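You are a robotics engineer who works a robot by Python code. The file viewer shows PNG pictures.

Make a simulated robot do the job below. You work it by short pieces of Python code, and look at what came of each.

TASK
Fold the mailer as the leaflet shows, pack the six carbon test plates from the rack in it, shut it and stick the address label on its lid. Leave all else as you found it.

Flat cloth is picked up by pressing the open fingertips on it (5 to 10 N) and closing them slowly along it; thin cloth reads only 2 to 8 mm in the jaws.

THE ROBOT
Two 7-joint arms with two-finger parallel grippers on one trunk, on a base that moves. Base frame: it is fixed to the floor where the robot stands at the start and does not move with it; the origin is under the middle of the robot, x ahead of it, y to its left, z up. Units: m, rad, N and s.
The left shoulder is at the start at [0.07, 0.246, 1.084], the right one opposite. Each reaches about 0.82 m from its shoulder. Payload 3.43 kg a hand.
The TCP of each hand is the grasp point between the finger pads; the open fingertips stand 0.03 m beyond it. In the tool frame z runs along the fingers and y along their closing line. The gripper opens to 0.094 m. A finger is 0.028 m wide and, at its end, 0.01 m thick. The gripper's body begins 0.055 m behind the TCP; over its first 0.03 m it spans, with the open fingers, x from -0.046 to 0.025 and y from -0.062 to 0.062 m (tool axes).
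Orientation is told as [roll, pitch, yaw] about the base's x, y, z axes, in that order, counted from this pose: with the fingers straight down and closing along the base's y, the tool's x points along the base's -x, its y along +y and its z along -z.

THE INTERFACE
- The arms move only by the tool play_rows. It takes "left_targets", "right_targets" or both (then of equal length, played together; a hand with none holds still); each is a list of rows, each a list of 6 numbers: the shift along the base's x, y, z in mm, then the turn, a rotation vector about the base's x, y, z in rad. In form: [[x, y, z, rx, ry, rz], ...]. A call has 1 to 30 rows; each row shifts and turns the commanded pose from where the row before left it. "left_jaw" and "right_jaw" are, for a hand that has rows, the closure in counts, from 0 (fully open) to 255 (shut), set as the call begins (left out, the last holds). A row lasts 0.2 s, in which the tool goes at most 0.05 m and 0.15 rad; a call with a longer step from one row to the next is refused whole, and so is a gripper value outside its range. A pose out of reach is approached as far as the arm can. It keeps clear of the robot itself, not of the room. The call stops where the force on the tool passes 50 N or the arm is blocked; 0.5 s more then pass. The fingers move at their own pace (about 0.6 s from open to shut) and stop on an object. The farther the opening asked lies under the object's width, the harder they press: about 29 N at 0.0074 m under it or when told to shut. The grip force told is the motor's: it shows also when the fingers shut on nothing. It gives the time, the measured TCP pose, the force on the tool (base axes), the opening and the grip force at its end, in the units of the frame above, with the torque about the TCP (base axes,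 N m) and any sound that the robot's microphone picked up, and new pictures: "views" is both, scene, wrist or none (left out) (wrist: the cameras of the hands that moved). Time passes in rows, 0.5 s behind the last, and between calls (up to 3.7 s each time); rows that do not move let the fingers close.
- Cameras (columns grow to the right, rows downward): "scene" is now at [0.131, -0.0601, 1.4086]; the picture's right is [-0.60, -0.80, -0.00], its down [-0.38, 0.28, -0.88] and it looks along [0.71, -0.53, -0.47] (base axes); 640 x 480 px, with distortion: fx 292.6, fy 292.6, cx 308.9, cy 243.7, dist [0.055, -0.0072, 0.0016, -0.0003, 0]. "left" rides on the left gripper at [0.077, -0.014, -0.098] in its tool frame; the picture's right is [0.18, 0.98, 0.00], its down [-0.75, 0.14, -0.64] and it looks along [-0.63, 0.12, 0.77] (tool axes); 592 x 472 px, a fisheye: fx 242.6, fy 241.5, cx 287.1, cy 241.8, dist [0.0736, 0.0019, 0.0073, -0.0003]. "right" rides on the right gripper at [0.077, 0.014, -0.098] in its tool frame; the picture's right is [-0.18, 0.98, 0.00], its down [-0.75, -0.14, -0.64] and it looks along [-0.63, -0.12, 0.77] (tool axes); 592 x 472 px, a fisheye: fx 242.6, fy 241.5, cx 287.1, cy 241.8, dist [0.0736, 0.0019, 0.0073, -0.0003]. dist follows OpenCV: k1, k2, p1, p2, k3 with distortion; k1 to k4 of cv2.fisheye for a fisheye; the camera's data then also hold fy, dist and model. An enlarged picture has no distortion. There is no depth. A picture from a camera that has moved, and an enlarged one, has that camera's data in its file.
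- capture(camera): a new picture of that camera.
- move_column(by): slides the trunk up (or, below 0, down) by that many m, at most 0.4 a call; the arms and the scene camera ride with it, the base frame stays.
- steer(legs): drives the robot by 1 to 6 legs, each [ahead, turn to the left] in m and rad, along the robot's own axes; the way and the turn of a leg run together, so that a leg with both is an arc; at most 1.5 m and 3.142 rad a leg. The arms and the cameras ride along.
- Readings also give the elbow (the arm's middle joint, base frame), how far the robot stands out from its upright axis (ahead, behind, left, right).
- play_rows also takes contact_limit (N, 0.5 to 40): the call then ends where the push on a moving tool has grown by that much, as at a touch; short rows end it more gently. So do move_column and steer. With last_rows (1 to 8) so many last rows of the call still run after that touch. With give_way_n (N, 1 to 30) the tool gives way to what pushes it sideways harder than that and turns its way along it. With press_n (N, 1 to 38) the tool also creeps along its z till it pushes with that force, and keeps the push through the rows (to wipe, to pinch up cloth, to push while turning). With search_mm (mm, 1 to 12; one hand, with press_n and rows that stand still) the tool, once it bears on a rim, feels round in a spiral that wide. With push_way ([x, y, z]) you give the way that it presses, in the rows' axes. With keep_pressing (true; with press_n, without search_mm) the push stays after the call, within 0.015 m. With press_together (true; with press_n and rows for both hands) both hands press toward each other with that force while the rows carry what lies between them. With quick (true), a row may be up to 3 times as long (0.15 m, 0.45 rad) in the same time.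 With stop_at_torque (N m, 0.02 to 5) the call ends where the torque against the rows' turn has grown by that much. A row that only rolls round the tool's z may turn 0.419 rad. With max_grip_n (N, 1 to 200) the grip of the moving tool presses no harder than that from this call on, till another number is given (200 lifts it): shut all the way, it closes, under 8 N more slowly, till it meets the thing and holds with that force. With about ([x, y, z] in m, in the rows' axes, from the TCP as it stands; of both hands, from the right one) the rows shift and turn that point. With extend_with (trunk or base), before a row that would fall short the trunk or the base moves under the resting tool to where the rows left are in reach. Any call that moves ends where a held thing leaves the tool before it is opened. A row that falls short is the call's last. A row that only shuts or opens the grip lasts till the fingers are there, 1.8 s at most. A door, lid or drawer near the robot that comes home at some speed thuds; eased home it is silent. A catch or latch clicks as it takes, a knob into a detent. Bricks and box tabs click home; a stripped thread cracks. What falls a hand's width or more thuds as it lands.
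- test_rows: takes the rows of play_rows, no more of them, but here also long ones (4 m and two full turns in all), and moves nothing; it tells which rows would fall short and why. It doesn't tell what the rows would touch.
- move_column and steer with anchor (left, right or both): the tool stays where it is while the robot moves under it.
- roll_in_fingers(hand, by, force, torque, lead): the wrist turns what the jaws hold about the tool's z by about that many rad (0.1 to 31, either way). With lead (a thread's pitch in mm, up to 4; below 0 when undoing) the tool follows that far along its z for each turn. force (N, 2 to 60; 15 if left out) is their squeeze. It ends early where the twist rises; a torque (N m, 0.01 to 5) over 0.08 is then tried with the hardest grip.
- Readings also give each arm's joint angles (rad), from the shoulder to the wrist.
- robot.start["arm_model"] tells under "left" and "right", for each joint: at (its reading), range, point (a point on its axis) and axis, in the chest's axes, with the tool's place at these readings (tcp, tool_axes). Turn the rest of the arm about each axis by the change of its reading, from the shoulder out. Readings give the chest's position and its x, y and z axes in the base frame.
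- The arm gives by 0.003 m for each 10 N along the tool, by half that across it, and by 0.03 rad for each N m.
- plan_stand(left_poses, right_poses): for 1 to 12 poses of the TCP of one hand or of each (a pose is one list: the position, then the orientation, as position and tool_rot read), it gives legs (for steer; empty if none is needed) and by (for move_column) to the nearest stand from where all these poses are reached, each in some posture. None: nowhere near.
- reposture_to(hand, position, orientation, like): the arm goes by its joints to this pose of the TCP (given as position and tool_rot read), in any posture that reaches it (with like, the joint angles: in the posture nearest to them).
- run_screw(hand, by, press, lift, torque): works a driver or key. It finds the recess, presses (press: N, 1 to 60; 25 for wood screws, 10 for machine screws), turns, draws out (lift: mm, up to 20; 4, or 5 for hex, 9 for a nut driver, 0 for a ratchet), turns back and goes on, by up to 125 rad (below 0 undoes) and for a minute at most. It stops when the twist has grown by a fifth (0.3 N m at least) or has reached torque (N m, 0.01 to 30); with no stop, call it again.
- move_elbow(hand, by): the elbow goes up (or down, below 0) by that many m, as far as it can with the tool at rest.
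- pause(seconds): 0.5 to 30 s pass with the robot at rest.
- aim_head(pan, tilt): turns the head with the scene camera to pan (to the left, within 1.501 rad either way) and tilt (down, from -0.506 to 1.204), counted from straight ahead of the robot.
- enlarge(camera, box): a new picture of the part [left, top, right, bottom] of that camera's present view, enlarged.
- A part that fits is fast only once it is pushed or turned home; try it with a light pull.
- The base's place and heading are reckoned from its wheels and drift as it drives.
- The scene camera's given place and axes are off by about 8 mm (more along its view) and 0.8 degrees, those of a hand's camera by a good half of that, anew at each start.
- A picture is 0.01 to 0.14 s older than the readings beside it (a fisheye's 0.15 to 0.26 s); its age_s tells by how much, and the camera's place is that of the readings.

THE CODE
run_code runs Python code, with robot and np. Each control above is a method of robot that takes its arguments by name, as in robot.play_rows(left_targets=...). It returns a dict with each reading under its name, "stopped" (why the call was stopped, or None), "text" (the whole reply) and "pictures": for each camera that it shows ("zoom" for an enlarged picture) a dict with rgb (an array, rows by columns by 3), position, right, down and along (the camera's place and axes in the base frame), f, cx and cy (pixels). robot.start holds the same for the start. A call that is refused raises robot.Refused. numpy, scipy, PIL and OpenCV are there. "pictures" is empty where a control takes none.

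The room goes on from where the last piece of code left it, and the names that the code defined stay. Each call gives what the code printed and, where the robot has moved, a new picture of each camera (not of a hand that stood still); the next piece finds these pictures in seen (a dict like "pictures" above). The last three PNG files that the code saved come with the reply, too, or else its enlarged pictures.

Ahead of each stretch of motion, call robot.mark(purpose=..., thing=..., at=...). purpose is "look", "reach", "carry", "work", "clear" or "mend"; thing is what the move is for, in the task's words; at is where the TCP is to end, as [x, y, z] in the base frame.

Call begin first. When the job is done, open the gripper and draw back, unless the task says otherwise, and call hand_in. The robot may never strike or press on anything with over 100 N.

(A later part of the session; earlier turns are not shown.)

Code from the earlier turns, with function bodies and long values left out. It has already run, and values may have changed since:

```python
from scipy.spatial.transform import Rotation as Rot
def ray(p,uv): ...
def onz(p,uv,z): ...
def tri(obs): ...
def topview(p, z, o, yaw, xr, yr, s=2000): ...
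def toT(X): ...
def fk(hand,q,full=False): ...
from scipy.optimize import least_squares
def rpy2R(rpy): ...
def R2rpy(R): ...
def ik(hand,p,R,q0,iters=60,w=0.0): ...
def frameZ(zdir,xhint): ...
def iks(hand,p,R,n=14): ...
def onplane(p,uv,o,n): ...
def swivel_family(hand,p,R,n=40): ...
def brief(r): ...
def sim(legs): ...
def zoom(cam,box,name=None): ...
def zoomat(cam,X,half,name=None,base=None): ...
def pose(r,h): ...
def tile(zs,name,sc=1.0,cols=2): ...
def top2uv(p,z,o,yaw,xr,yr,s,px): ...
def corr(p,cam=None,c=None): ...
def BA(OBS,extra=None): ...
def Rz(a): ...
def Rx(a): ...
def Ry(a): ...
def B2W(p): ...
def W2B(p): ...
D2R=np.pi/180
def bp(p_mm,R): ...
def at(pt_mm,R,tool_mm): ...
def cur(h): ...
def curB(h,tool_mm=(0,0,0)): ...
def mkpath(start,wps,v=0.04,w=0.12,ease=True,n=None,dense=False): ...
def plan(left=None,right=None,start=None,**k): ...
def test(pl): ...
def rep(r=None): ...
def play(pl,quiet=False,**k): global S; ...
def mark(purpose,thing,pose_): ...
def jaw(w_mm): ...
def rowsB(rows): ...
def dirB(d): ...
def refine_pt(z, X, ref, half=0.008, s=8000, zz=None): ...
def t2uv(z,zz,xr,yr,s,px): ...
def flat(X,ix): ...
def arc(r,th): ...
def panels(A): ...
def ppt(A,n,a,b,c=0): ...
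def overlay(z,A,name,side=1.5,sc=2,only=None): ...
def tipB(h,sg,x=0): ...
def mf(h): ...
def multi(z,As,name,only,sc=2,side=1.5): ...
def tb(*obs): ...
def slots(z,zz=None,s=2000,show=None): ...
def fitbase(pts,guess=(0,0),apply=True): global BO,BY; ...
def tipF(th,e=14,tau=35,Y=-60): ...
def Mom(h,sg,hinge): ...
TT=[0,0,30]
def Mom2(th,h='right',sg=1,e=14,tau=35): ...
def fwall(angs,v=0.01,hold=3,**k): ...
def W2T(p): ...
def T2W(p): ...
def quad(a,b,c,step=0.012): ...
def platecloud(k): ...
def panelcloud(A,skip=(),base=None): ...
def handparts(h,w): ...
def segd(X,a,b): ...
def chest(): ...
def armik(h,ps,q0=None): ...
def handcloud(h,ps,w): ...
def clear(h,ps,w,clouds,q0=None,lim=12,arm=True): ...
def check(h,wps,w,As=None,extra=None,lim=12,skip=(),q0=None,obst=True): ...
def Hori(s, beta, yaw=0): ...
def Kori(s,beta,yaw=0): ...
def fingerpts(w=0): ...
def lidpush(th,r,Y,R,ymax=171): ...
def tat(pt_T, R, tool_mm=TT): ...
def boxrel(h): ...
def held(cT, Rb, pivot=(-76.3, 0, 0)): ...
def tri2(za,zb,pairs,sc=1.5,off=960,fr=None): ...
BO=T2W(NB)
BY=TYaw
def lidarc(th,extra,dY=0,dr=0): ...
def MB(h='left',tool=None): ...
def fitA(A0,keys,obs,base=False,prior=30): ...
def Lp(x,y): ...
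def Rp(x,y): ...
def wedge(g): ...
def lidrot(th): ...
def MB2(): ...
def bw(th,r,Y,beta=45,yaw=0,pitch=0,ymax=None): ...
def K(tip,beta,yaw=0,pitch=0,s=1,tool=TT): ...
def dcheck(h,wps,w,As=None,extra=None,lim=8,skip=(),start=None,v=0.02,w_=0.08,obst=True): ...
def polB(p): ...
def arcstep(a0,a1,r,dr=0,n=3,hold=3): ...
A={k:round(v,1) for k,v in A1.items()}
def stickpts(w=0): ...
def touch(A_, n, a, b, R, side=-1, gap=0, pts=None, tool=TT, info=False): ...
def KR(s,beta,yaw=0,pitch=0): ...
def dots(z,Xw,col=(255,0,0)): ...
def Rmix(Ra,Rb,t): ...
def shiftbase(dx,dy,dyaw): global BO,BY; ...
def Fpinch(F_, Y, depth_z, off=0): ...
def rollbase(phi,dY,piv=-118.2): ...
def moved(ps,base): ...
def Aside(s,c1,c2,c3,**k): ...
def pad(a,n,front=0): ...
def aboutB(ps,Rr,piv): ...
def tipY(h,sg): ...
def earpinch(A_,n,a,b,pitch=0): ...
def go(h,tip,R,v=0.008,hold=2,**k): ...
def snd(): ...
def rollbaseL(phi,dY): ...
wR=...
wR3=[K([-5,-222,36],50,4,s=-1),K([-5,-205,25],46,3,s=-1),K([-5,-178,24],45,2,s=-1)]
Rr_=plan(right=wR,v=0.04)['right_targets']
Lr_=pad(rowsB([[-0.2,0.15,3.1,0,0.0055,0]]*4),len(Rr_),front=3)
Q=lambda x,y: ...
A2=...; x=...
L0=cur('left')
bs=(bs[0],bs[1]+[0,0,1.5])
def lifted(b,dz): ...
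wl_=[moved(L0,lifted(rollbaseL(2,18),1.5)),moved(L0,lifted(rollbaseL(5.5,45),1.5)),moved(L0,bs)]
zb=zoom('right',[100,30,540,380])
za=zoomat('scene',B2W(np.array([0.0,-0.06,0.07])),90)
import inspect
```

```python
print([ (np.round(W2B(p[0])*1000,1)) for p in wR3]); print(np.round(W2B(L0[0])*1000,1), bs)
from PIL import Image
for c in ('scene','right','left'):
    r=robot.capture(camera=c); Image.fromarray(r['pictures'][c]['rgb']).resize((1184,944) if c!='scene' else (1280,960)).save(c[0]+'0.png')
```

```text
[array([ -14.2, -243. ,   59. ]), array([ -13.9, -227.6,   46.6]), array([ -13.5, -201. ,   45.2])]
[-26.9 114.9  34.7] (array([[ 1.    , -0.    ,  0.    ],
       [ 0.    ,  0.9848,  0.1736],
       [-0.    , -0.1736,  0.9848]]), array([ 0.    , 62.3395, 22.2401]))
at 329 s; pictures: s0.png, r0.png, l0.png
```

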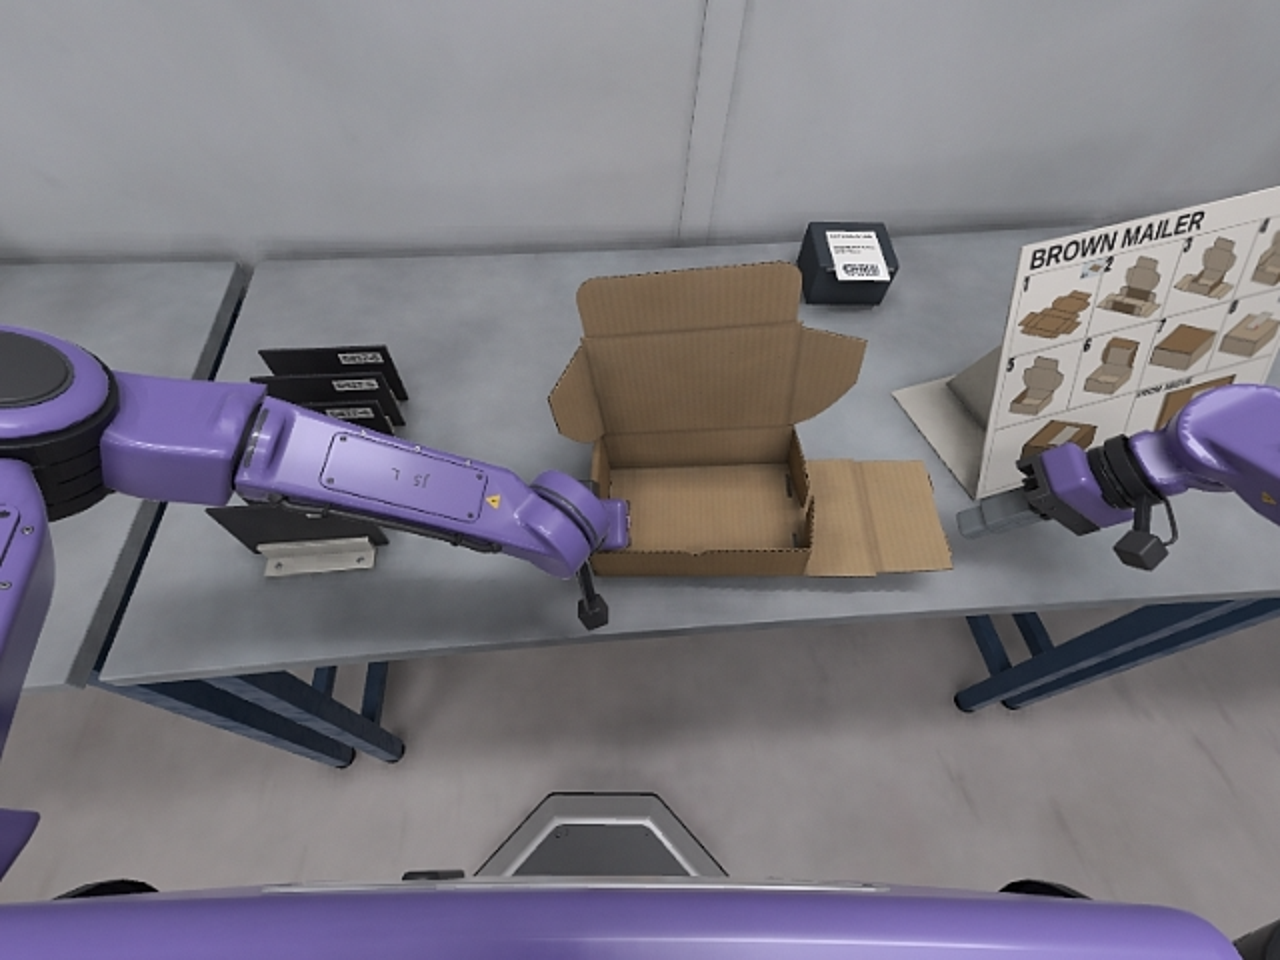

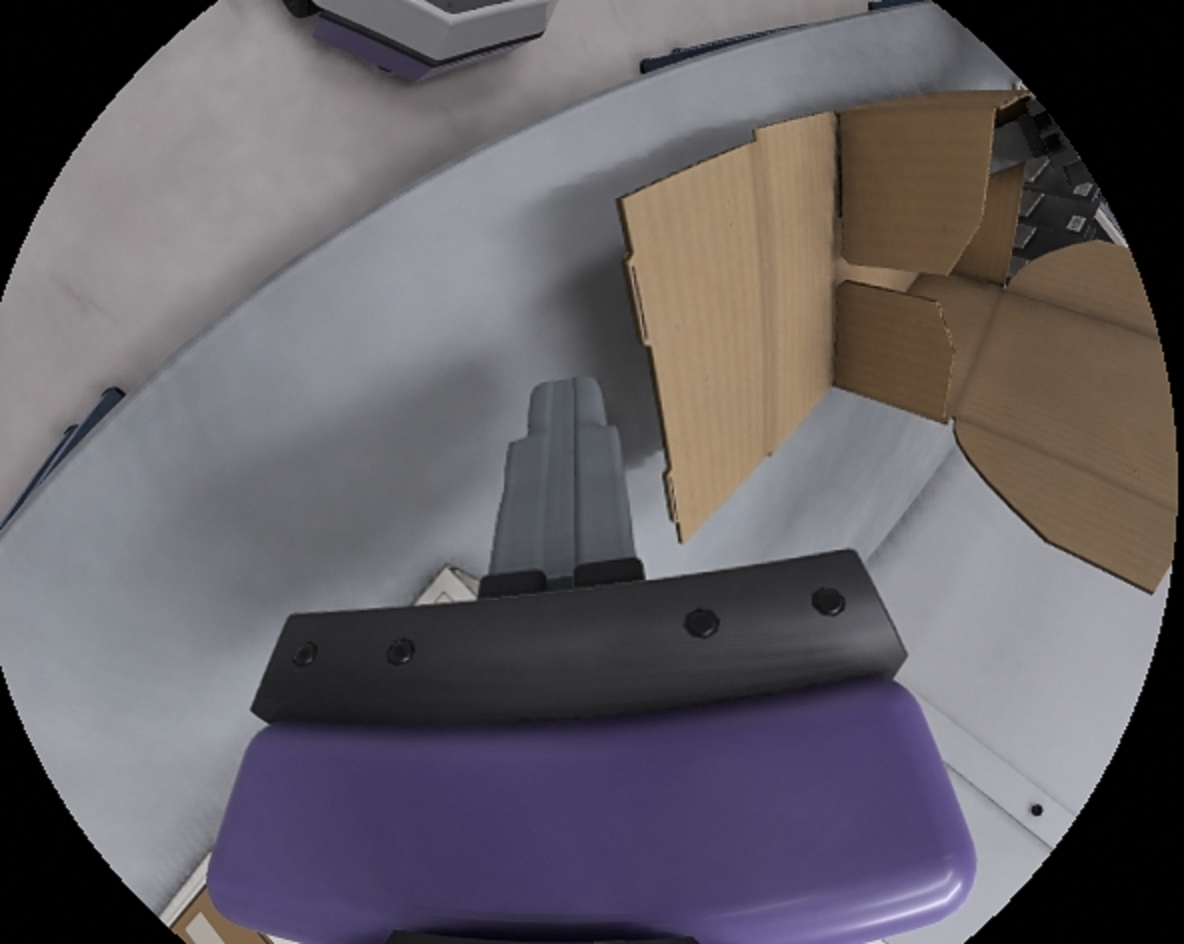

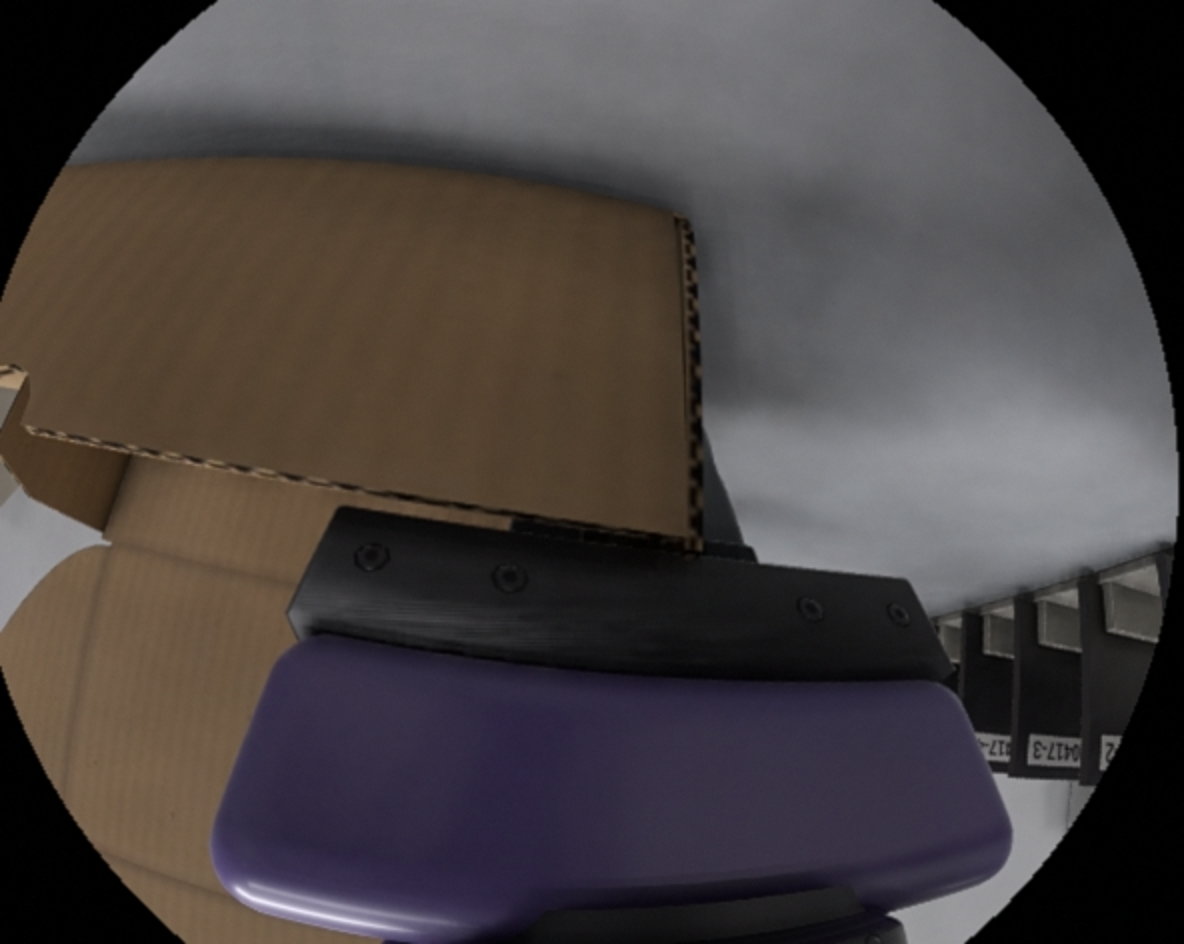

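```python
X=tri2(za,zb,[((746,489),(1306,397)),((690,274),(1337,603))])
print('tip',curB('right',TT)[0])
Lun=[moved(L0,rollbaseL(5,60)),moved(L0,rollbaseL(0,60))]
print([np.round(W2B(p[0])*1000,1) for p in Lun])
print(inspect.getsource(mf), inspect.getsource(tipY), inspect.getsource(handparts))
pc=panelcloud(dict(A),base=bs)
dcheck('right',wR3,0,None,pc,lim=15)
```

```text
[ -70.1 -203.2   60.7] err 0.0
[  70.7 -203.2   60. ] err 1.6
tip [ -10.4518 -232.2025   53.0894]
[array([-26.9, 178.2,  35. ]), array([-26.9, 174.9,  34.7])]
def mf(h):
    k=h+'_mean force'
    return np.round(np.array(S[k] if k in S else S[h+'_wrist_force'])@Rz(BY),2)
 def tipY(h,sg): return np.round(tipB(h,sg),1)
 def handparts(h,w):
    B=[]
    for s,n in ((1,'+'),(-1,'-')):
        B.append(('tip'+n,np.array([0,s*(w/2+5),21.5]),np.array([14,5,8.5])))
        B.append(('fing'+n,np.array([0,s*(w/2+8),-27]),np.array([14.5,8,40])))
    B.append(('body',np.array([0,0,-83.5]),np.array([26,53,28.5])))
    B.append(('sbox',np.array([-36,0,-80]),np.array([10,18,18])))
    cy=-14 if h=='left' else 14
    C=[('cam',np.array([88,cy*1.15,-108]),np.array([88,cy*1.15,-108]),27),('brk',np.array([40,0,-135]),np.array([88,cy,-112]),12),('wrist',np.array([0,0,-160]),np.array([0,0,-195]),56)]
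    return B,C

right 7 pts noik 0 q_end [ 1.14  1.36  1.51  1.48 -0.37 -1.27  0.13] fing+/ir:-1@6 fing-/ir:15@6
at 329 s; pictures: none, as the robot has not moved
```

```python
shiftbase(0,60,0)
seq=[(24,8,3,45),(40,8,4,45),(56,7,4,46),(72,7,5,50),(88,7,5,57),(94,20,12,68),(95,32,14,78)]
wR4=[touch(Aside(-1,c1,c2,c3),'ir',-5,-40,KR(-1,b,0),info=True) for c1,c2,c3,b in seq]
for p in wR3: print('entry tip',np.round(W2B(p[0]+p[1]@np.array(TT)/1000)*1000,1))
check('right',wR4,0,[Aside(-1,*s_[:3]) for s_ in seq],lim=12)
```

```text
ir 3 tip [  -5. -236.   36.] contact [  9. -70.] tool pt [-14.  16.  -3.]
ir 4 tip [  -5. -215.   73.] contact [  9. -60.] tool pt [-14.  16.  12.]
ir 4 tip [  -5. -188.   97.] contact [  9. -44.] tool pt [-14.  10.  30.]
ir 5 tip [  -5. -156.  113.] contact [  9. -46.] tool pt [-14.  10.  30.]
ir 5 tip [  -5. -122.  119.] contact [  9. -47.] tool pt [-14.  10.  30.]
ir 12 tip [ -5. -92. 114.] contact [  9. -48.] tool pt [-14.  10.  30.]
ir 14 tip [ -5. -80. 106.] contact [  9. -49.] tool pt [-14.  10.  30.]
entry tip [ -12.8 -283.8   36. ]
entry tip [ -12.7 -266.8   25. ]
entry tip [ -12.7 -239.8   24. ]
0 ok [ 1.17  1.33  1.52  1.46 -0.37 -1.33  0.16] fing+/ir:1 tip+/ir:10
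1 ok [ 1.24  1.37  1.54  1.57 -0.41 -1.34  0.29] fing+/ir:2 tip+/ir:5
2 ok [ 1.29  1.38  1.55  1.68 -0.48 -1.31  0.42] fing+/ir:2 tip+/ir:2 tip-/ir:11
3 ok [ 1.34  1.36  1.56  1.78 -0.61 -1.29  0.6 ] tip+/ir:3 fing+/ir:6 tip-/ir:10
4 ok [ 1.41  1.29  1.55  1.87 -0.79 -1.3   0.84] tip+/ir:3 fing+/ir:9 tip-/ir:9
5 ok [ 1.48  1.16  1.5   1.92 -0.98 -1.38  1.13] tip+/ir:2 tip-/ir:7
6 ok [ 1.54  1.04  1.45  1.92 -1.07 -1.51  1.35] tip+/ir:2 tip-/ir:6
at 329 s; pictures: none, as the robot has not moved
```

```python
wR4=[touch(Aside(-1,c1,c2,c3),'ir',x,-40,KR(-1,b,0)) for (c1,c2,c3,b),x in zip(seq,(-12,-9,-6,-3,0,3,5))]
rA=mkpath(cur('right'),wR3+wR4[:3],v=0.012,w=0.05,dense=True)
rows,pp,RR=rA
d=[np.linalg.norm(p-wR3[-1][0]) for p in pp]; k=int(np.argmin(d)); print(len(rows),k)
lrows=mkpath(cur('left'),Lun,n=7).tolist()
pl={'right_targets':rows.tolist()+[[0]*6],'left_targets':pad(lrows,len(rows)+1,k)}
print(len(pl['left_targets']),len(pl['right_targets']))
mark('work','right side wall of the mailer',wR4[2])
play(pl)
za=zoomat('scene',B2W([0,-0.13,0.04]),75); zb=robot.capture(camera='right')['pictures']['right']
multi(za,[Aside(-1,56,7,4)],'a.png',['base','or','sr','ir','efr','ebr','F'])
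multi(zb,[Aside(-1,56,7,4)],'b.png',['base','or','sr','ir','efr','ebr','F'])
```

```text
16 7
17 17
l B [-25.9 113.6  36.2] z [ 0.48   0.002 -0.878] x [-0.877 -0.026 -0.479] F [ 1.3  0.8 -0.5] T [-0.27  0.05  0.18] w 0.0134 g 28.7 q [ 1.61  0.26  1.04  1.85 -1.88 -1.32  2.22]
r B [  -5.9 -209.9  118.9] z [-0.     0.695 -0.719] x [-1. -0.  0.] F [-0.2 -0.2 -1.3] T [-0.05 -0.01  0.05] w 0.0 g 22.3 q [ 1.3   1.39  1.54  1.68 -0.48 -1.32  0.42]
t 332.5 stopped None chest z 1.2271 ["left joints allow a turn about the tool's z of: [5.411, -0.873]", "right joints allow a turn about the tool's z of: [2.618, -3.491]", 'stops so far: 3, the hardest at 97 N']
Traceback (most recent call last):
  File "code169", line 12, in <module>
    multi(zb,[Aside(-1,56,7,4)],'b.png',['base','or','sr','ir','efr','ebr','F'])
    ~~~~~^^^^^^^^^^^^^^^^^^^^^^^^^^^^^^^^^^^^^^^^^^^^^^^^^^^^^^^^^^^^^^^^^^^^^^^
  File "code33", line 3, in multi
    zc=corr(z); im=Image.fromarray(z['rgb']).resize((z['rgb'].shape[1]*sc,z['rgb'].shape[0]*sc),Image.LANCZOS); d=ImageDraw.Draw(im)
  File "code18", line 24, in corr
    c=CAL[cam or p['cam']] if c is None else c
                 ~^^^^^^^
KeyError: 'cam'
at 333 s; pictures: scene, right, left, a.png
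```

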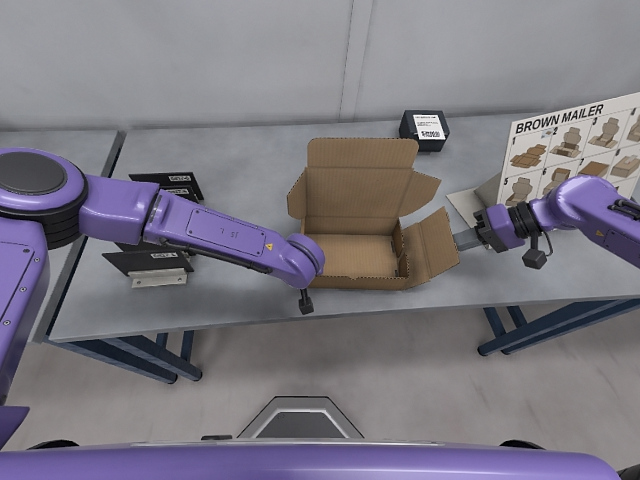

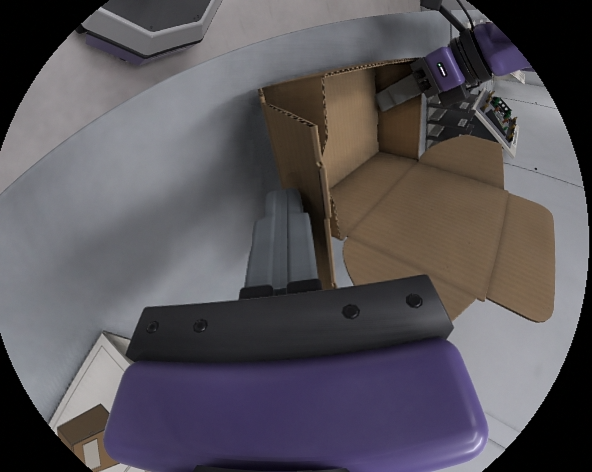

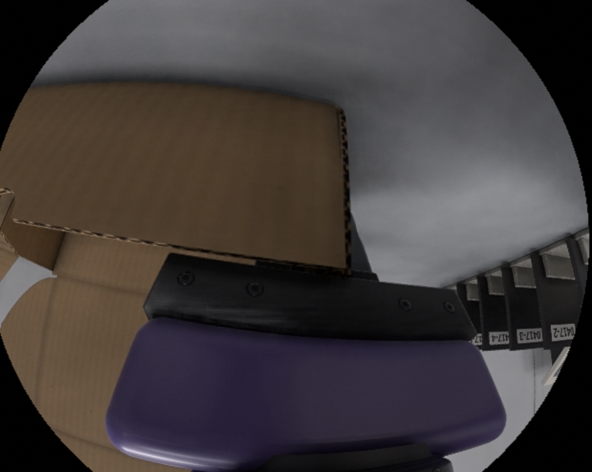

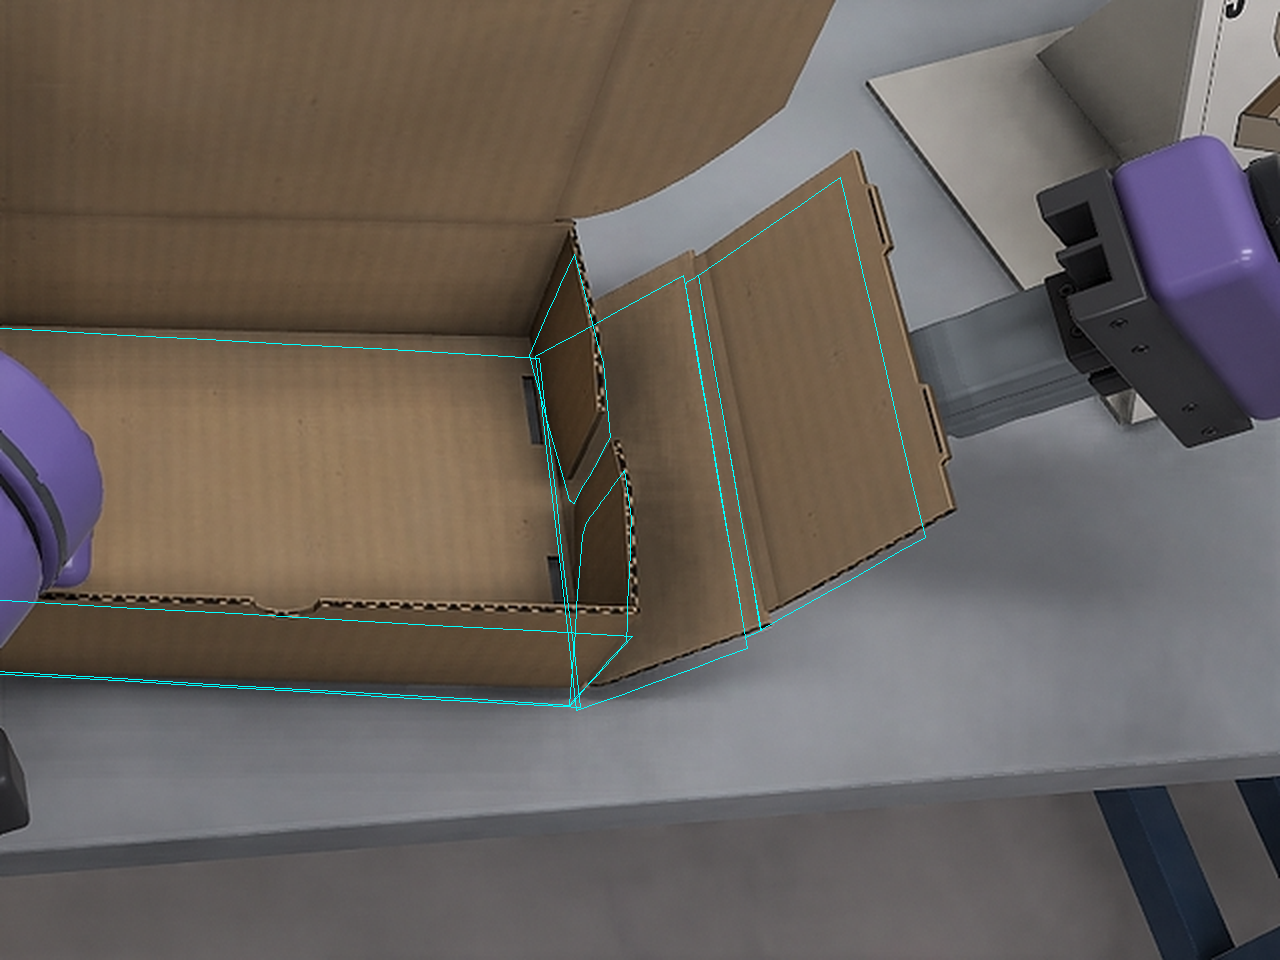

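```python
za=zoomat('scene',B2W([0,-0.12,0.05]),60); zb=zoom('right',[230,40,450,300])
tile([za,zb],'a.png',1.5)
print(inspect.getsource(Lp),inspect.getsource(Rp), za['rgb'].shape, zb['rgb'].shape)
```

```text
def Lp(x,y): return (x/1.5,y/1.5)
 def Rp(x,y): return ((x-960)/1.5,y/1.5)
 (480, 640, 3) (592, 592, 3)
at 333 s; pictures: a.png
```

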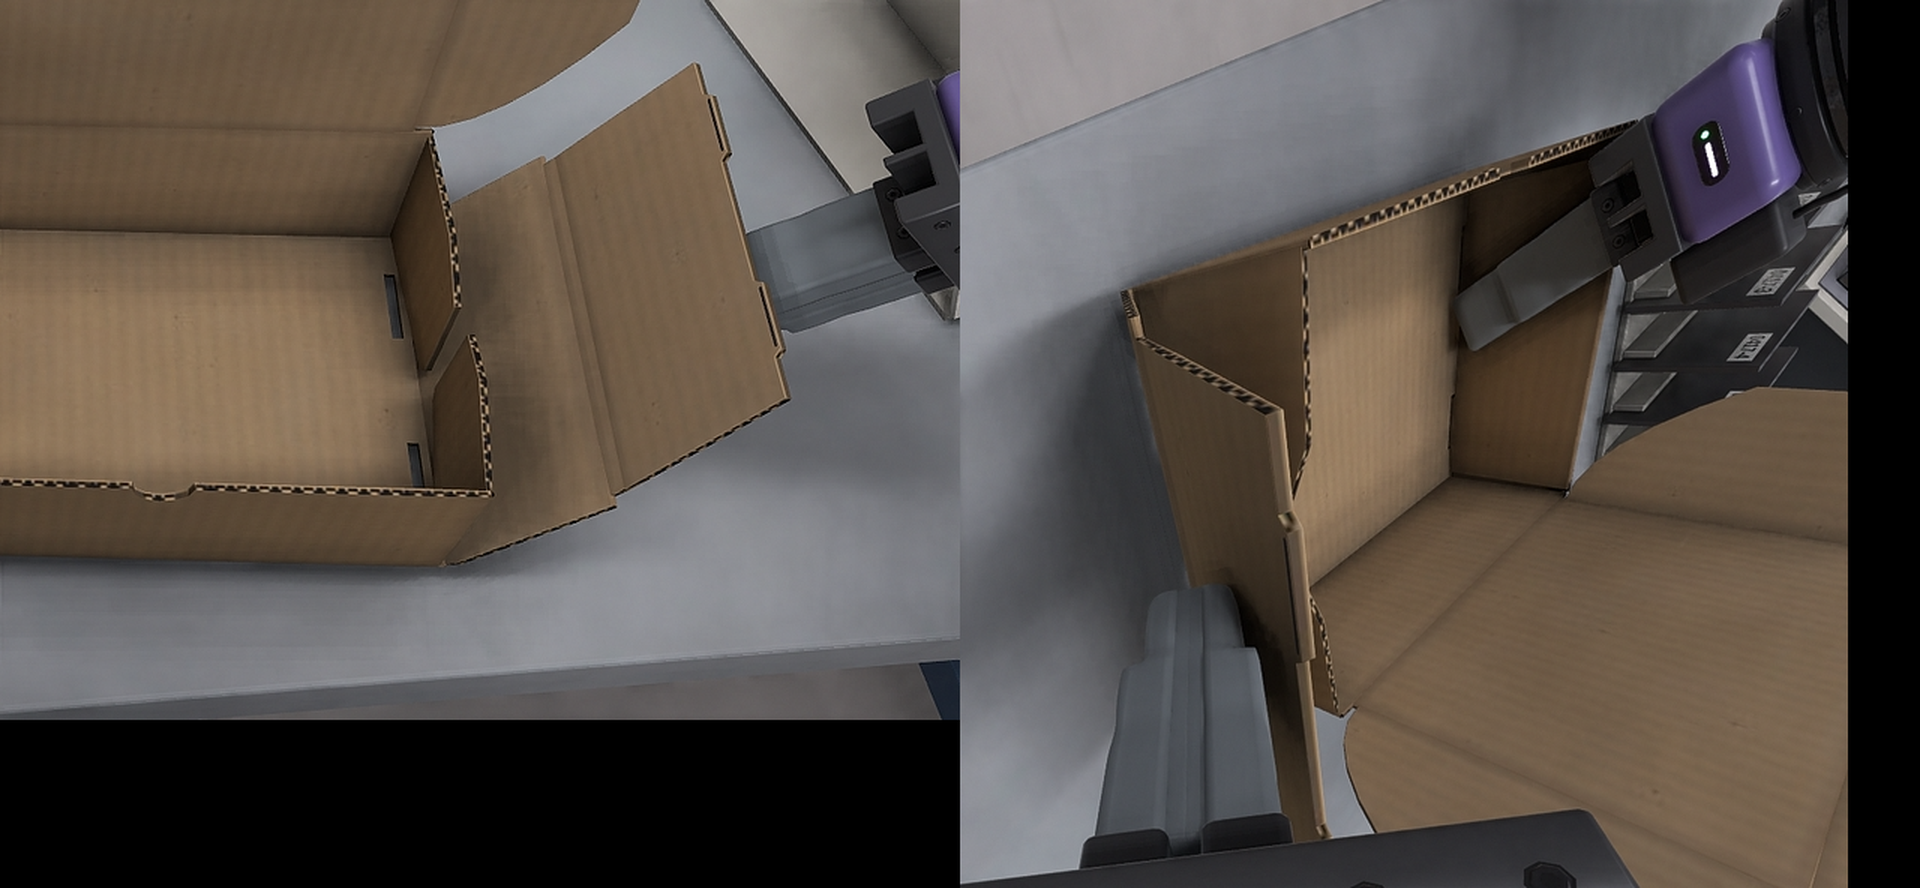

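```python
X=tri2(za,zb,[((489,494),(1307,243)),((431,130),(1350,712)),((613,508),(1127,292)),((789,399),(1280,408)),((472,336),(1297,497))])
def fit6(A0,keys,obs,prior=30,pw=(10,10,3,3,3,5)):
    ob=[(corr(z),np.array(uv,float),n,pt) for z,uv,n,pt in obs]
    def Tb(x): return Rot.from_rotvec(np.array(x[-3:])*D2R).as_matrix(),np.array(x[-6:-3])
    def res(x):
        A_=dict(A0,**dict(zip(keys,x))); Pn=panels(A_); out=[]; Rb,tb=Tb(x)
        for zc,uv,n,pt in ob:
            X=Rb@(Pn[n][0]@np.r_[pt,1])[:3]+tb
            Xw=B2W(X/1000); d=ray(zc,uv)[0]; v=Xw-zc['position']; out+=list((v-d*(v@d))*1000)
        out+=[(x[i]-A0.get(k,0))/prior for i,k in enumerate(keys)]
        out+=list(x[-6:]/np.array(pw))
        return np.array(out)
    s=least_squares(res,[A0.get(k,0) for k in keys]+[0]*6)
    print({k:round(float(v),1) for k,v in zip(keys+['dx','dy','dz','rx','ry','rz'],s.x)},'res mm',np.round(np.linalg.norm(s.fun[:3*len(ob)].reshape(-1,3),axis=1),1))
    return dict(A0,**dict(zip(keys,map(float,s.x)))),Tb(s.x),s.x
obs=[(za,Lp(489,494),'F',(-72.6,-115,0)),(zb,Rp(1307,243),'F',(-72.6,-115,0)),(za,Lp(431,130),'B',(72.6,-115,0)),(zb,Rp(1350,712),'B',(72.6,-115,0)),
(za,Lp(613,508),'or',(-77.3,-72.8,0)),(zb,Rp(1127,292),'or',(-77.3,-72.8,0)),(za,Lp(789,399),'ir',(-70.5,-70.3,0)),(zb,Rp(1277,410),'ir',(-70.5,-70.3,0)),(za,Lp(696,64),'ir',(70.5,-70.3,0)),
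(za,Lp(389,276),'base',(56.3,-111.6,1.5)),(za,Lp(398,337),'base',(25,-111.6,1.5)),(za,Lp(413,444),'base',(-25,-111.6,1.5)),(za,Lp(162,493),'F',(-72.6,0,0)),
(zb,Rp(1450,476),'base',(74.5,110,1.5)),(zb,Rp(1566,493),'B',(72.6,110,1.5)),(za,Lp(472,336),'efr',(-55,-71.6,0)),(za,Lp(458,306),'ebr',(55,-71.6,0))]
A1,bs,x=fit6(Aside(-1,56,7,4),['F','B','or','sr','ir','efr','ebr'],obs)
```

```text
[ -75.9 -114.6   78.7] err 0.3
[  80.5 -109.6   83. ] err 0.8
[ -74.5 -163.1   66.8] err 2.1
[ -64.2 -196.1  136.6] err 0.2
[ -10.1 -118.1   72.8] err 2.5
{'F': 86.8, 'B': 88.1, 'or': 51.8, 'sr': 9.2, 'ir': 2.3, 'efr': 84.1, 'ebr': 86.3, 'dx': 1.1, 'dy': 0.4, 'dz': 6.4, 'rx': -1.7, 'ry': -0.6, 'rz': 1.5} res mm [0.8 1.4 0.3 2.3 0.4 4.  1.5 1.3 0.4 1.  0.2 0.5 1.4 0.8 1.3 0.6 0.1]
at 333 s; pictures: none, as the robot has not moved
```

```python
shiftbase(1.1,0.4,1.5); A.update(F=86.5,B=88.3,efr=86,ebr=87)
seq=[(72,8,4,53),(87,8,4,64)]
wR5=[touch(Aside(-1,c1,c2,c3),'ir',x,-38,KR(-1,b,0),info=True) for (c1,c2,c3,b),x in zip(seq,(-5,-2))]
wR5=[(p+[0,0,dz],R) for (p,R),dz in zip(wR5,(0.005,0.003))]
SP67=stickpts(67); T67=[0,38.5,30]
seq2=[(94,20,12,74,-42),(95,32,14,82,-44),(95,45,20,88,-46),(94,55,31,90,-48),(93,62,45,90,-50),(92,68,55,90,-53)]
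wR6=[touch(Aside(-1,c1,c2,c3),'ir',x,r,KR(-1,b,0),pts=SP67,tool=T67,info=True) for (c1,c2,c3,b,r),x in zip(seq2,(0,1,2,3,4,5))]
for p in wR5+wR6: print(np.round(W2B(p[0]+p[1]@np.array(TT)/1000)*1000,1))
Lh=handcloud('left',cur('left'),13)
check('right',wR5+wR6,[0,0]+[67]*6,[Aside(-1,*s_[:3]) for s_ in seq+seq2],extra={'L':Lh},lim=14)
```

```text
ir 4 tip [  -5. -156.  111.] contact [  9. -43.] tool pt [-14.  10.  30.]
ir 4 tip [  -2. -125.  117.] contact [ 12. -44.] tool pt [-14.  10.  30.]
ir 12 tip [  0. -89. 114.] contact [ 14. -46.] tool pt [-14.   43.5  30. ]
ir 14 tip [  1. -76. 107.] contact [ 15. -48.] tool pt [-14.   43.5  30. ]
ir 20 tip [  2. -64.  94.] contact [ 16. -51.] tool pt [-14.   43.5  30. ]
ir 31 tip [  3. -59.  76.] contact [ 17. -53.] tool pt [-14.   43.5  30. ]
ir 45 tip [  4. -60.  60.] contact [ 18. -45.] tool pt [-14.   33.5  30. ]
ir 55 tip [  5. -63.  47.] contact [ 19. -49.] tool pt [-14.   33.5  30. ]
[  -5.  -155.9  116.2]
[  -2. -125.  120.]
[   0.  -126.4  103.4]
[   1.  -114.3  102. ]
[   2.  -102.9   92.6]
[  3.  -97.8  76.1]
[  4.  -98.6  60. ]
[   5.  -101.8   46.8]
0 ok [ 1.38  1.33  1.56  1.77 -0.65 -1.35  0.66] tip+/ir:1 fing+/ir:5 tip-/ir:10
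1 ok [ 1.47  1.23  1.53  1.86 -0.86 -1.4   0.96] tip+/ir:3 fing+/ir:7 tip-/ir:10
2 ok [ 1.5   1.16  1.48  1.87 -1.   -1.48  1.13] tip+/ir:3 fing+/ir:11
3 ok [ 1.55  1.06  1.44  1.88 -1.06 -1.59  1.3 ] tip+/ir:2 fing+/ir:13
4 ok [ 1.57  0.97  1.4   1.87 -1.11 -1.65  1.42] tip+/ir:2
5 ok [ 1.55  0.92  1.38  1.85 -1.15 -1.64  1.45] tip+/ir:1
6 ok [ 1.51  0.91  1.37  1.83 -1.19 -1.61  1.43] tip+/ir:3 tip-/efr:12 tip-/ebr:14
7 ok [ 1.49  0.91  1.37  1.81 -1.22 -1.58  1.41] tip+/ir:2
at 333 s; pictures: none, as the robot has not moved
```

```python
seq=[(72,8,4,57),(87,8,4,72)]
wR5=[touch(Aside(-1,c1,c2,c3),'ir',x,r,KR(-1,b,0),info=True) for (c1,c2,c3,b),x,r in zip(seq,(-5,-2),(-38,-35))]
wR5=[(p+[0,0,dz],R) for (p,R),dz in zip(wR5,(0.005,0.003))]
pL,RLc=cur('left'); Ld=aboutB((pL-[0,0,0.002],RLc),Rx(0.9*D2R),[0,119.7,-3])
pl=plan(right=wR5,left=[Ld],v=0.012,w=0.08); 
for k_ in pl: pl[k_]+=[[0]*6]
print(len(pl['right_targets']))
mark('work','right side wall of the mailer',wR5[-1])
play(pl)
za=zoomat('scene',B2W([0,-0.10,0.06]),60); zb=zoom('right',[230,40,450,300])
tile([za,zb],'a.png',1.5); multi(za,[Aside(-1,87,8,4)],'b.png',['base','or','sr','ir','efr','ebr','F'])
```

```text
ir 4 tip [  -5. -156.  111.] contact [  9. -43.] tool pt [-14.  10.  30.]
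ir 4 tip [  -2. -126.  114.] contact [ 12. -40.] tool pt [-14.  10.  30.]
10
l B [-23.8 115.4  35.3] z [ 0.484  0.004 -0.875] x [-0.875  0.017 -0.484] F [-1.2  1.4  0.7] T [-0.14  0.02 -0.08] w 0.0134 g 28.8 q [ 1.61  0.25  1.03  1.84 -1.87 -1.34  2.22]
r B [  -4.7 -135.4  147.7] z [ 0.004  0.312 -0.95 ] x [-1.     0.005 -0.003] F [ 0.5 -0.9 -0.4] T [-0.05 -0.02 -0.04] w 0.0 g 22.5 q [ 1.51  1.19  1.52  1.9  -0.95 -1.5   1.12]
t 336.0 stopped None chest z 1.2259 ["left joints allow a turn about the tool's z of: [5.411, -0.873]", "right joints allow a turn about the tool's z of: [1.92, -4.189]", 'stops so far: 3, the hardest at 97 N']
at 336 s; pictures: scene, right, a.png, b.png
```

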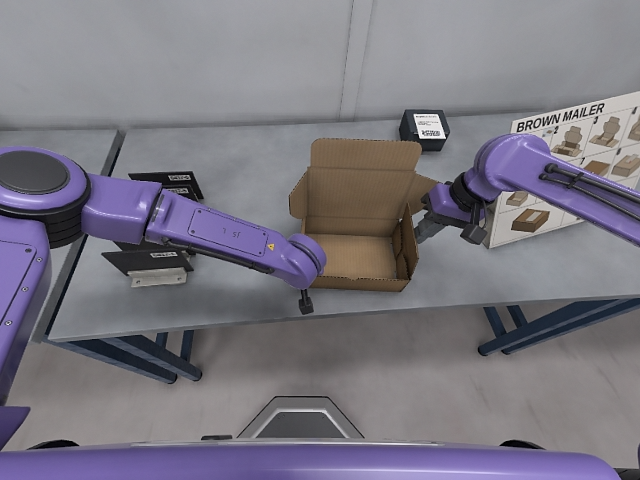

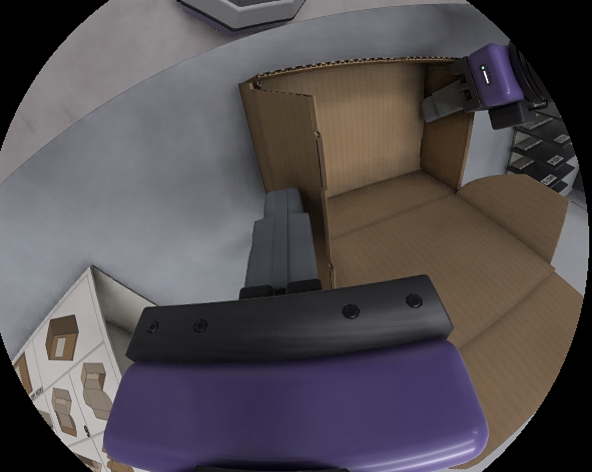

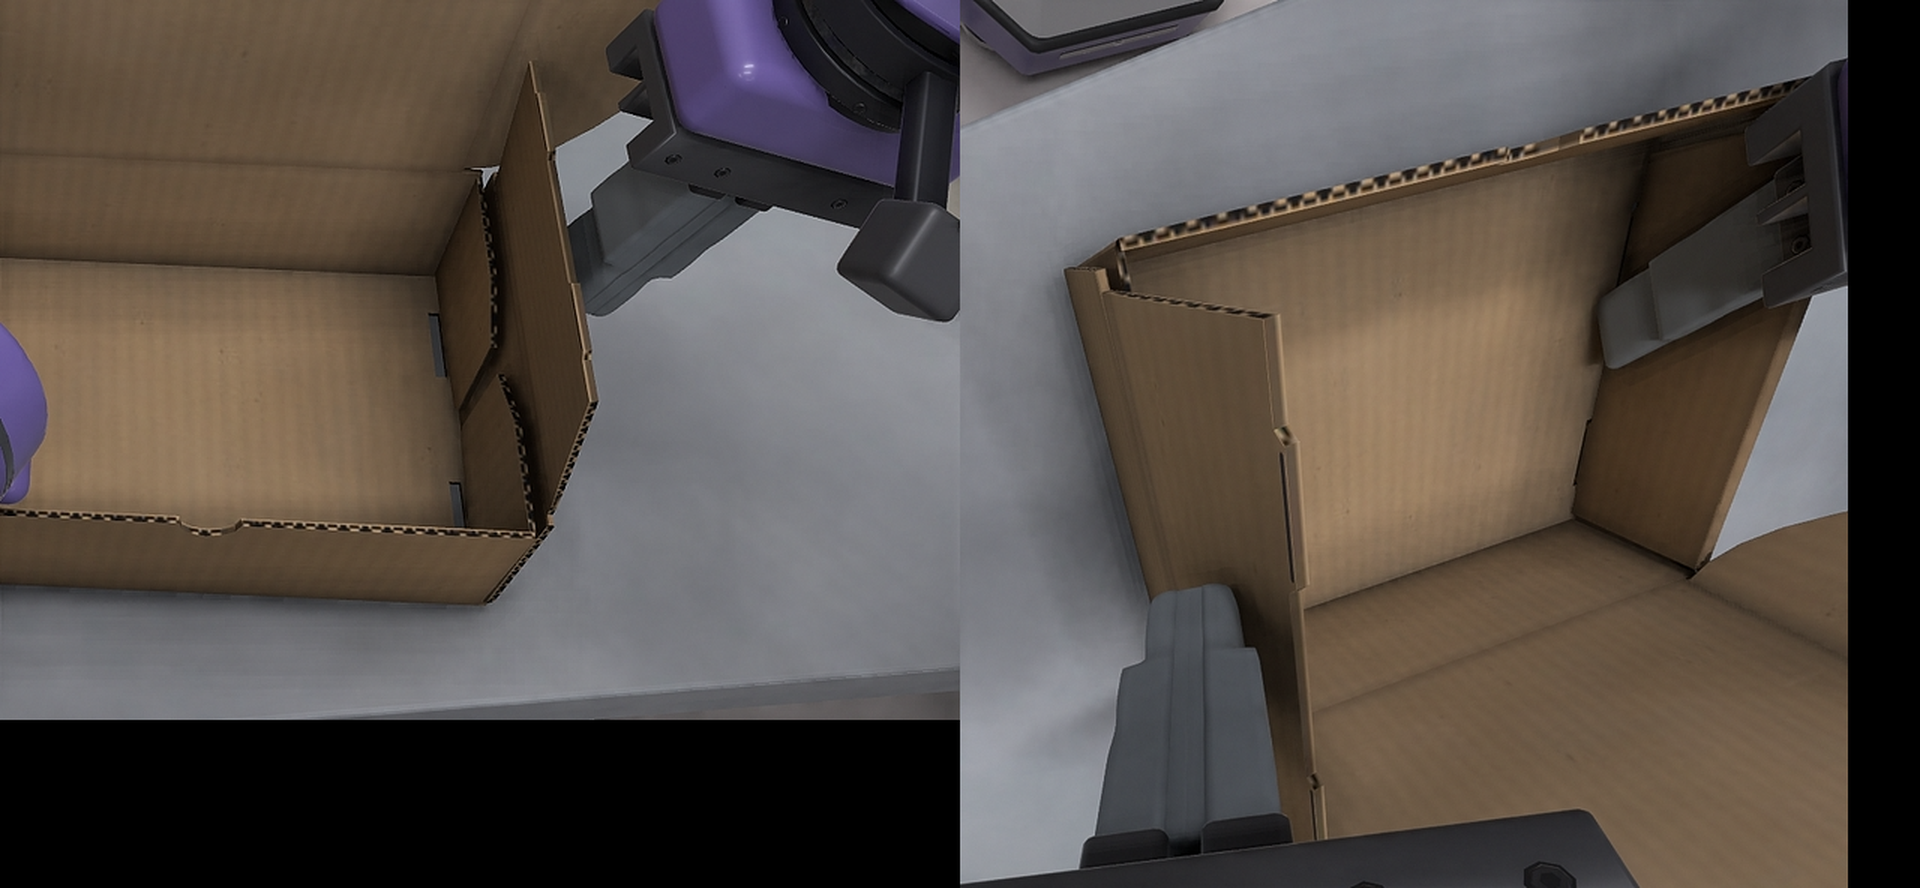

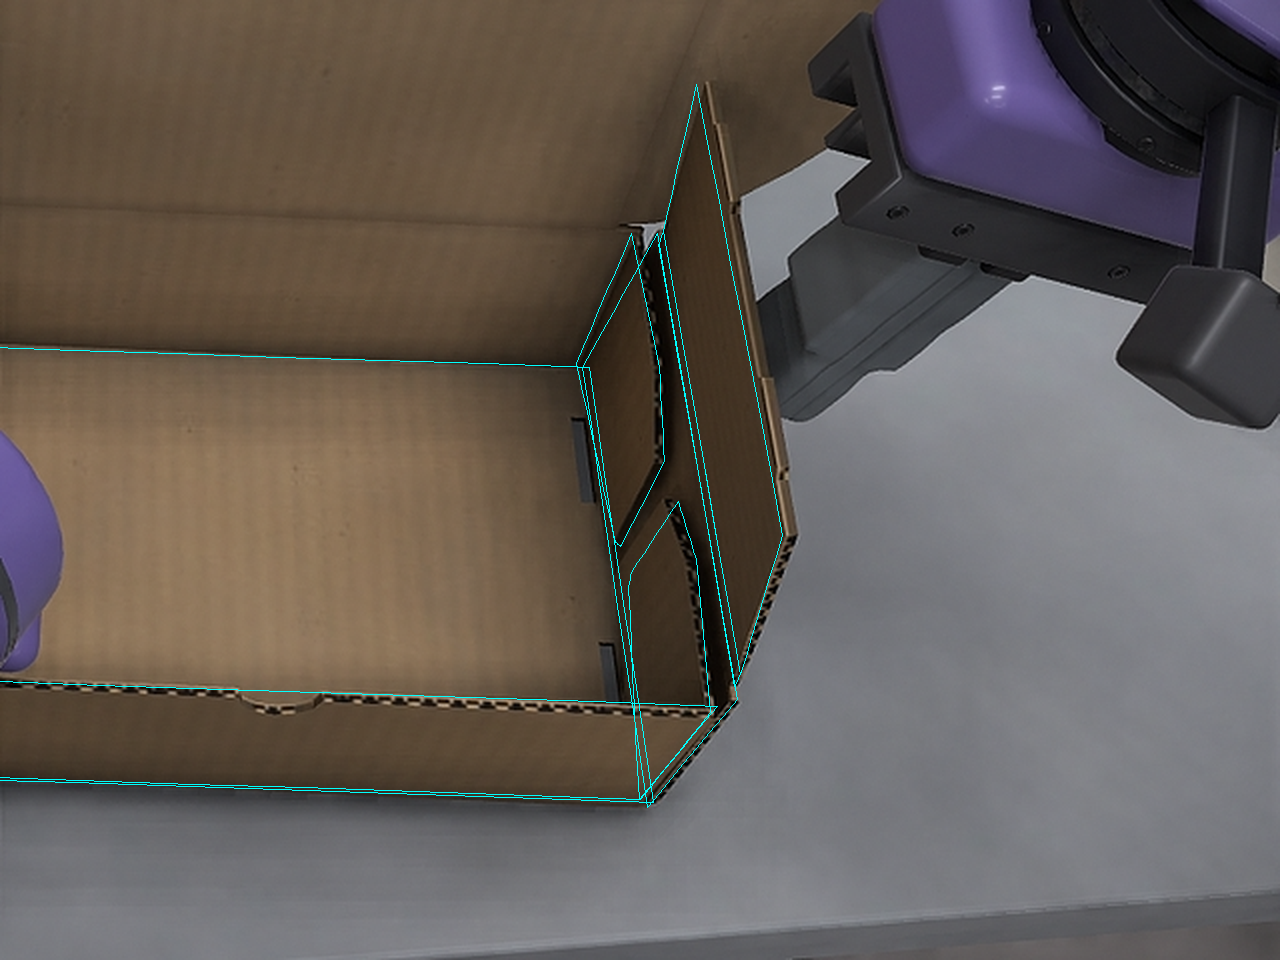

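```python
obs=[(za,Lp(533,535),'F',(-72.6,-115,0)),(zb,Rp(1122,243),'F',(-72.6,-115,0)),(za,Lp(479,171),'B',(72.6,-115,0)),
(za,Lp(551,527),'or',(-77.3,-72.8,0)),(zb,Rp(1070,270),'or',(-77.3,-72.8,0)),(za,Lp(595,402),'ir',(-70.5,-70.3,0)),(zb,Rp(1274,316),'ir',(-70.5,-70.3,0)),(za,Lp(531,63),'ir',(70.5,-70.3,0)),
(za,Lp(434,314),'base',(56.3,-111.6,1.5)),(za,Lp(441,377),'base',(25,-111.6,1.5)),(za,Lp(455,483),'base',(-25,-111.6,1.5)),(za,Lp(210,523),'F',(-72.6,0,0)),(zb,Rp(1555,141),'F',(-72.6,0,0)),
(zb,Rp(1574,518),'base',(74.5,110,1.5)),(zb,Rp(1697,575),'B',(72.6,110,1.5)),(za,Lp(502,376),'efr',(-55,-71.6,0)),(za,Lp(494,347),'ebr',(55,-71.6,0)),(za,Lp(488,602),'base',(-77.3,-118.2,0))]
A1,bs,x=fit6(Aside(-1,87,8,4),['F','B','or','sr','ir','efr','ebr'],obs)
```

```text
{'F': 86.2, 'B': 88.3, 'or': 85.1, 'sr': 11.0, 'ir': 4.1, 'efr': 89.0, 'ebr': 89.3, 'dx': 0.2, 'dy': 1.0, 'dz': 2.5, 'rx': 0.3, 'ry': -0.2, 'rz': -0.7} res mm [0.8 0.8 0.6 3.2 3.2 0.7 0.7 0.4 1.  0.7 0.6 1.1 1.  0.5 0.6 0.1 0.5 2. ]
at 336 s; pictures: none, as the robot has not moved
```

```python
shiftbase(0.2,1.0,-0.5); A.update(F=86.2,B=88.3,efr=89,ebr=89)
seq2=[(92,22,12,80,-42),(94,33,14,86,-44),(94,45,21,90,-46),(94,55,31,90,-48),(93,62,45,90,-50),(92,68,55,90,-53)]
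wR6=[touch(Aside(-1,c1,c2,c3),'ir',x,r,KR(-1,b,0),pts=SP67,tool=T67) for (c1,c2,c3,b,r),x in zip(seq2,(0,1,2,3,4,5))]
pl=plan(right=wR6[:4],v=0.009,w=0.07); pl['right_targets']+=[[0]*6]*2; print(len(pl['right_targets']))
mark('work','right inner wall of the mailer',wR6[3])
play(pl,right_jaw=jaw(67)); print(mf('right'),mf('left'),tipY('right',1),tipY('right',-1))
za=zoomat('scene',B2W([0,-0.09,0.06]),60); zb=zoom('right',[170,40,450,320])
tile([za,zb],'a.png',1.5); multi(za,[Aside(-1,92,55,33)],'b.png',['base','or','sr','ir','efr','ebr','F'])
```

```text
12
l B [-25.  114.4  35. ] z [ 0.479  0.008 -0.878] x [-0.878  0.004 -0.479] F [ 0.6  0.9 -0.8] T [-0.12  0.14  0.13] w 0.0134 g 28.6 q [ 1.61  0.25  1.03  1.84 -1.86 -1.34  2.22]
r B [  1.1 -96.  108.6] z [ 0.    -0.002 -1.   ] x [-1.    -0.006  0.   ] F [-1.4 -1.1  0.2] T [0.05 0.05 0.04] w 0.0676 g 0.0 q [ 1.52  0.92  1.43  1.85 -1.15 -1.68  1.48]
t 338.5 stopped None chest z 1.2259 ['left_mean force: [0.97, 0.95, 0.36]', 'right_mean force: [-1.46, -0.82, 1.34]', "right joints allow a turn about the tool's z of: [1.571, -4.538]", 'stops so far: 3, the hardest at 97 N']
[-0.97 -1.37  1.34] [0.47 1.27 0.36] [  0.9 -62.3  78.5] [   1.3 -129.9   78.7]
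at 339 s; pictures: scene, right, a.png, b.png
```

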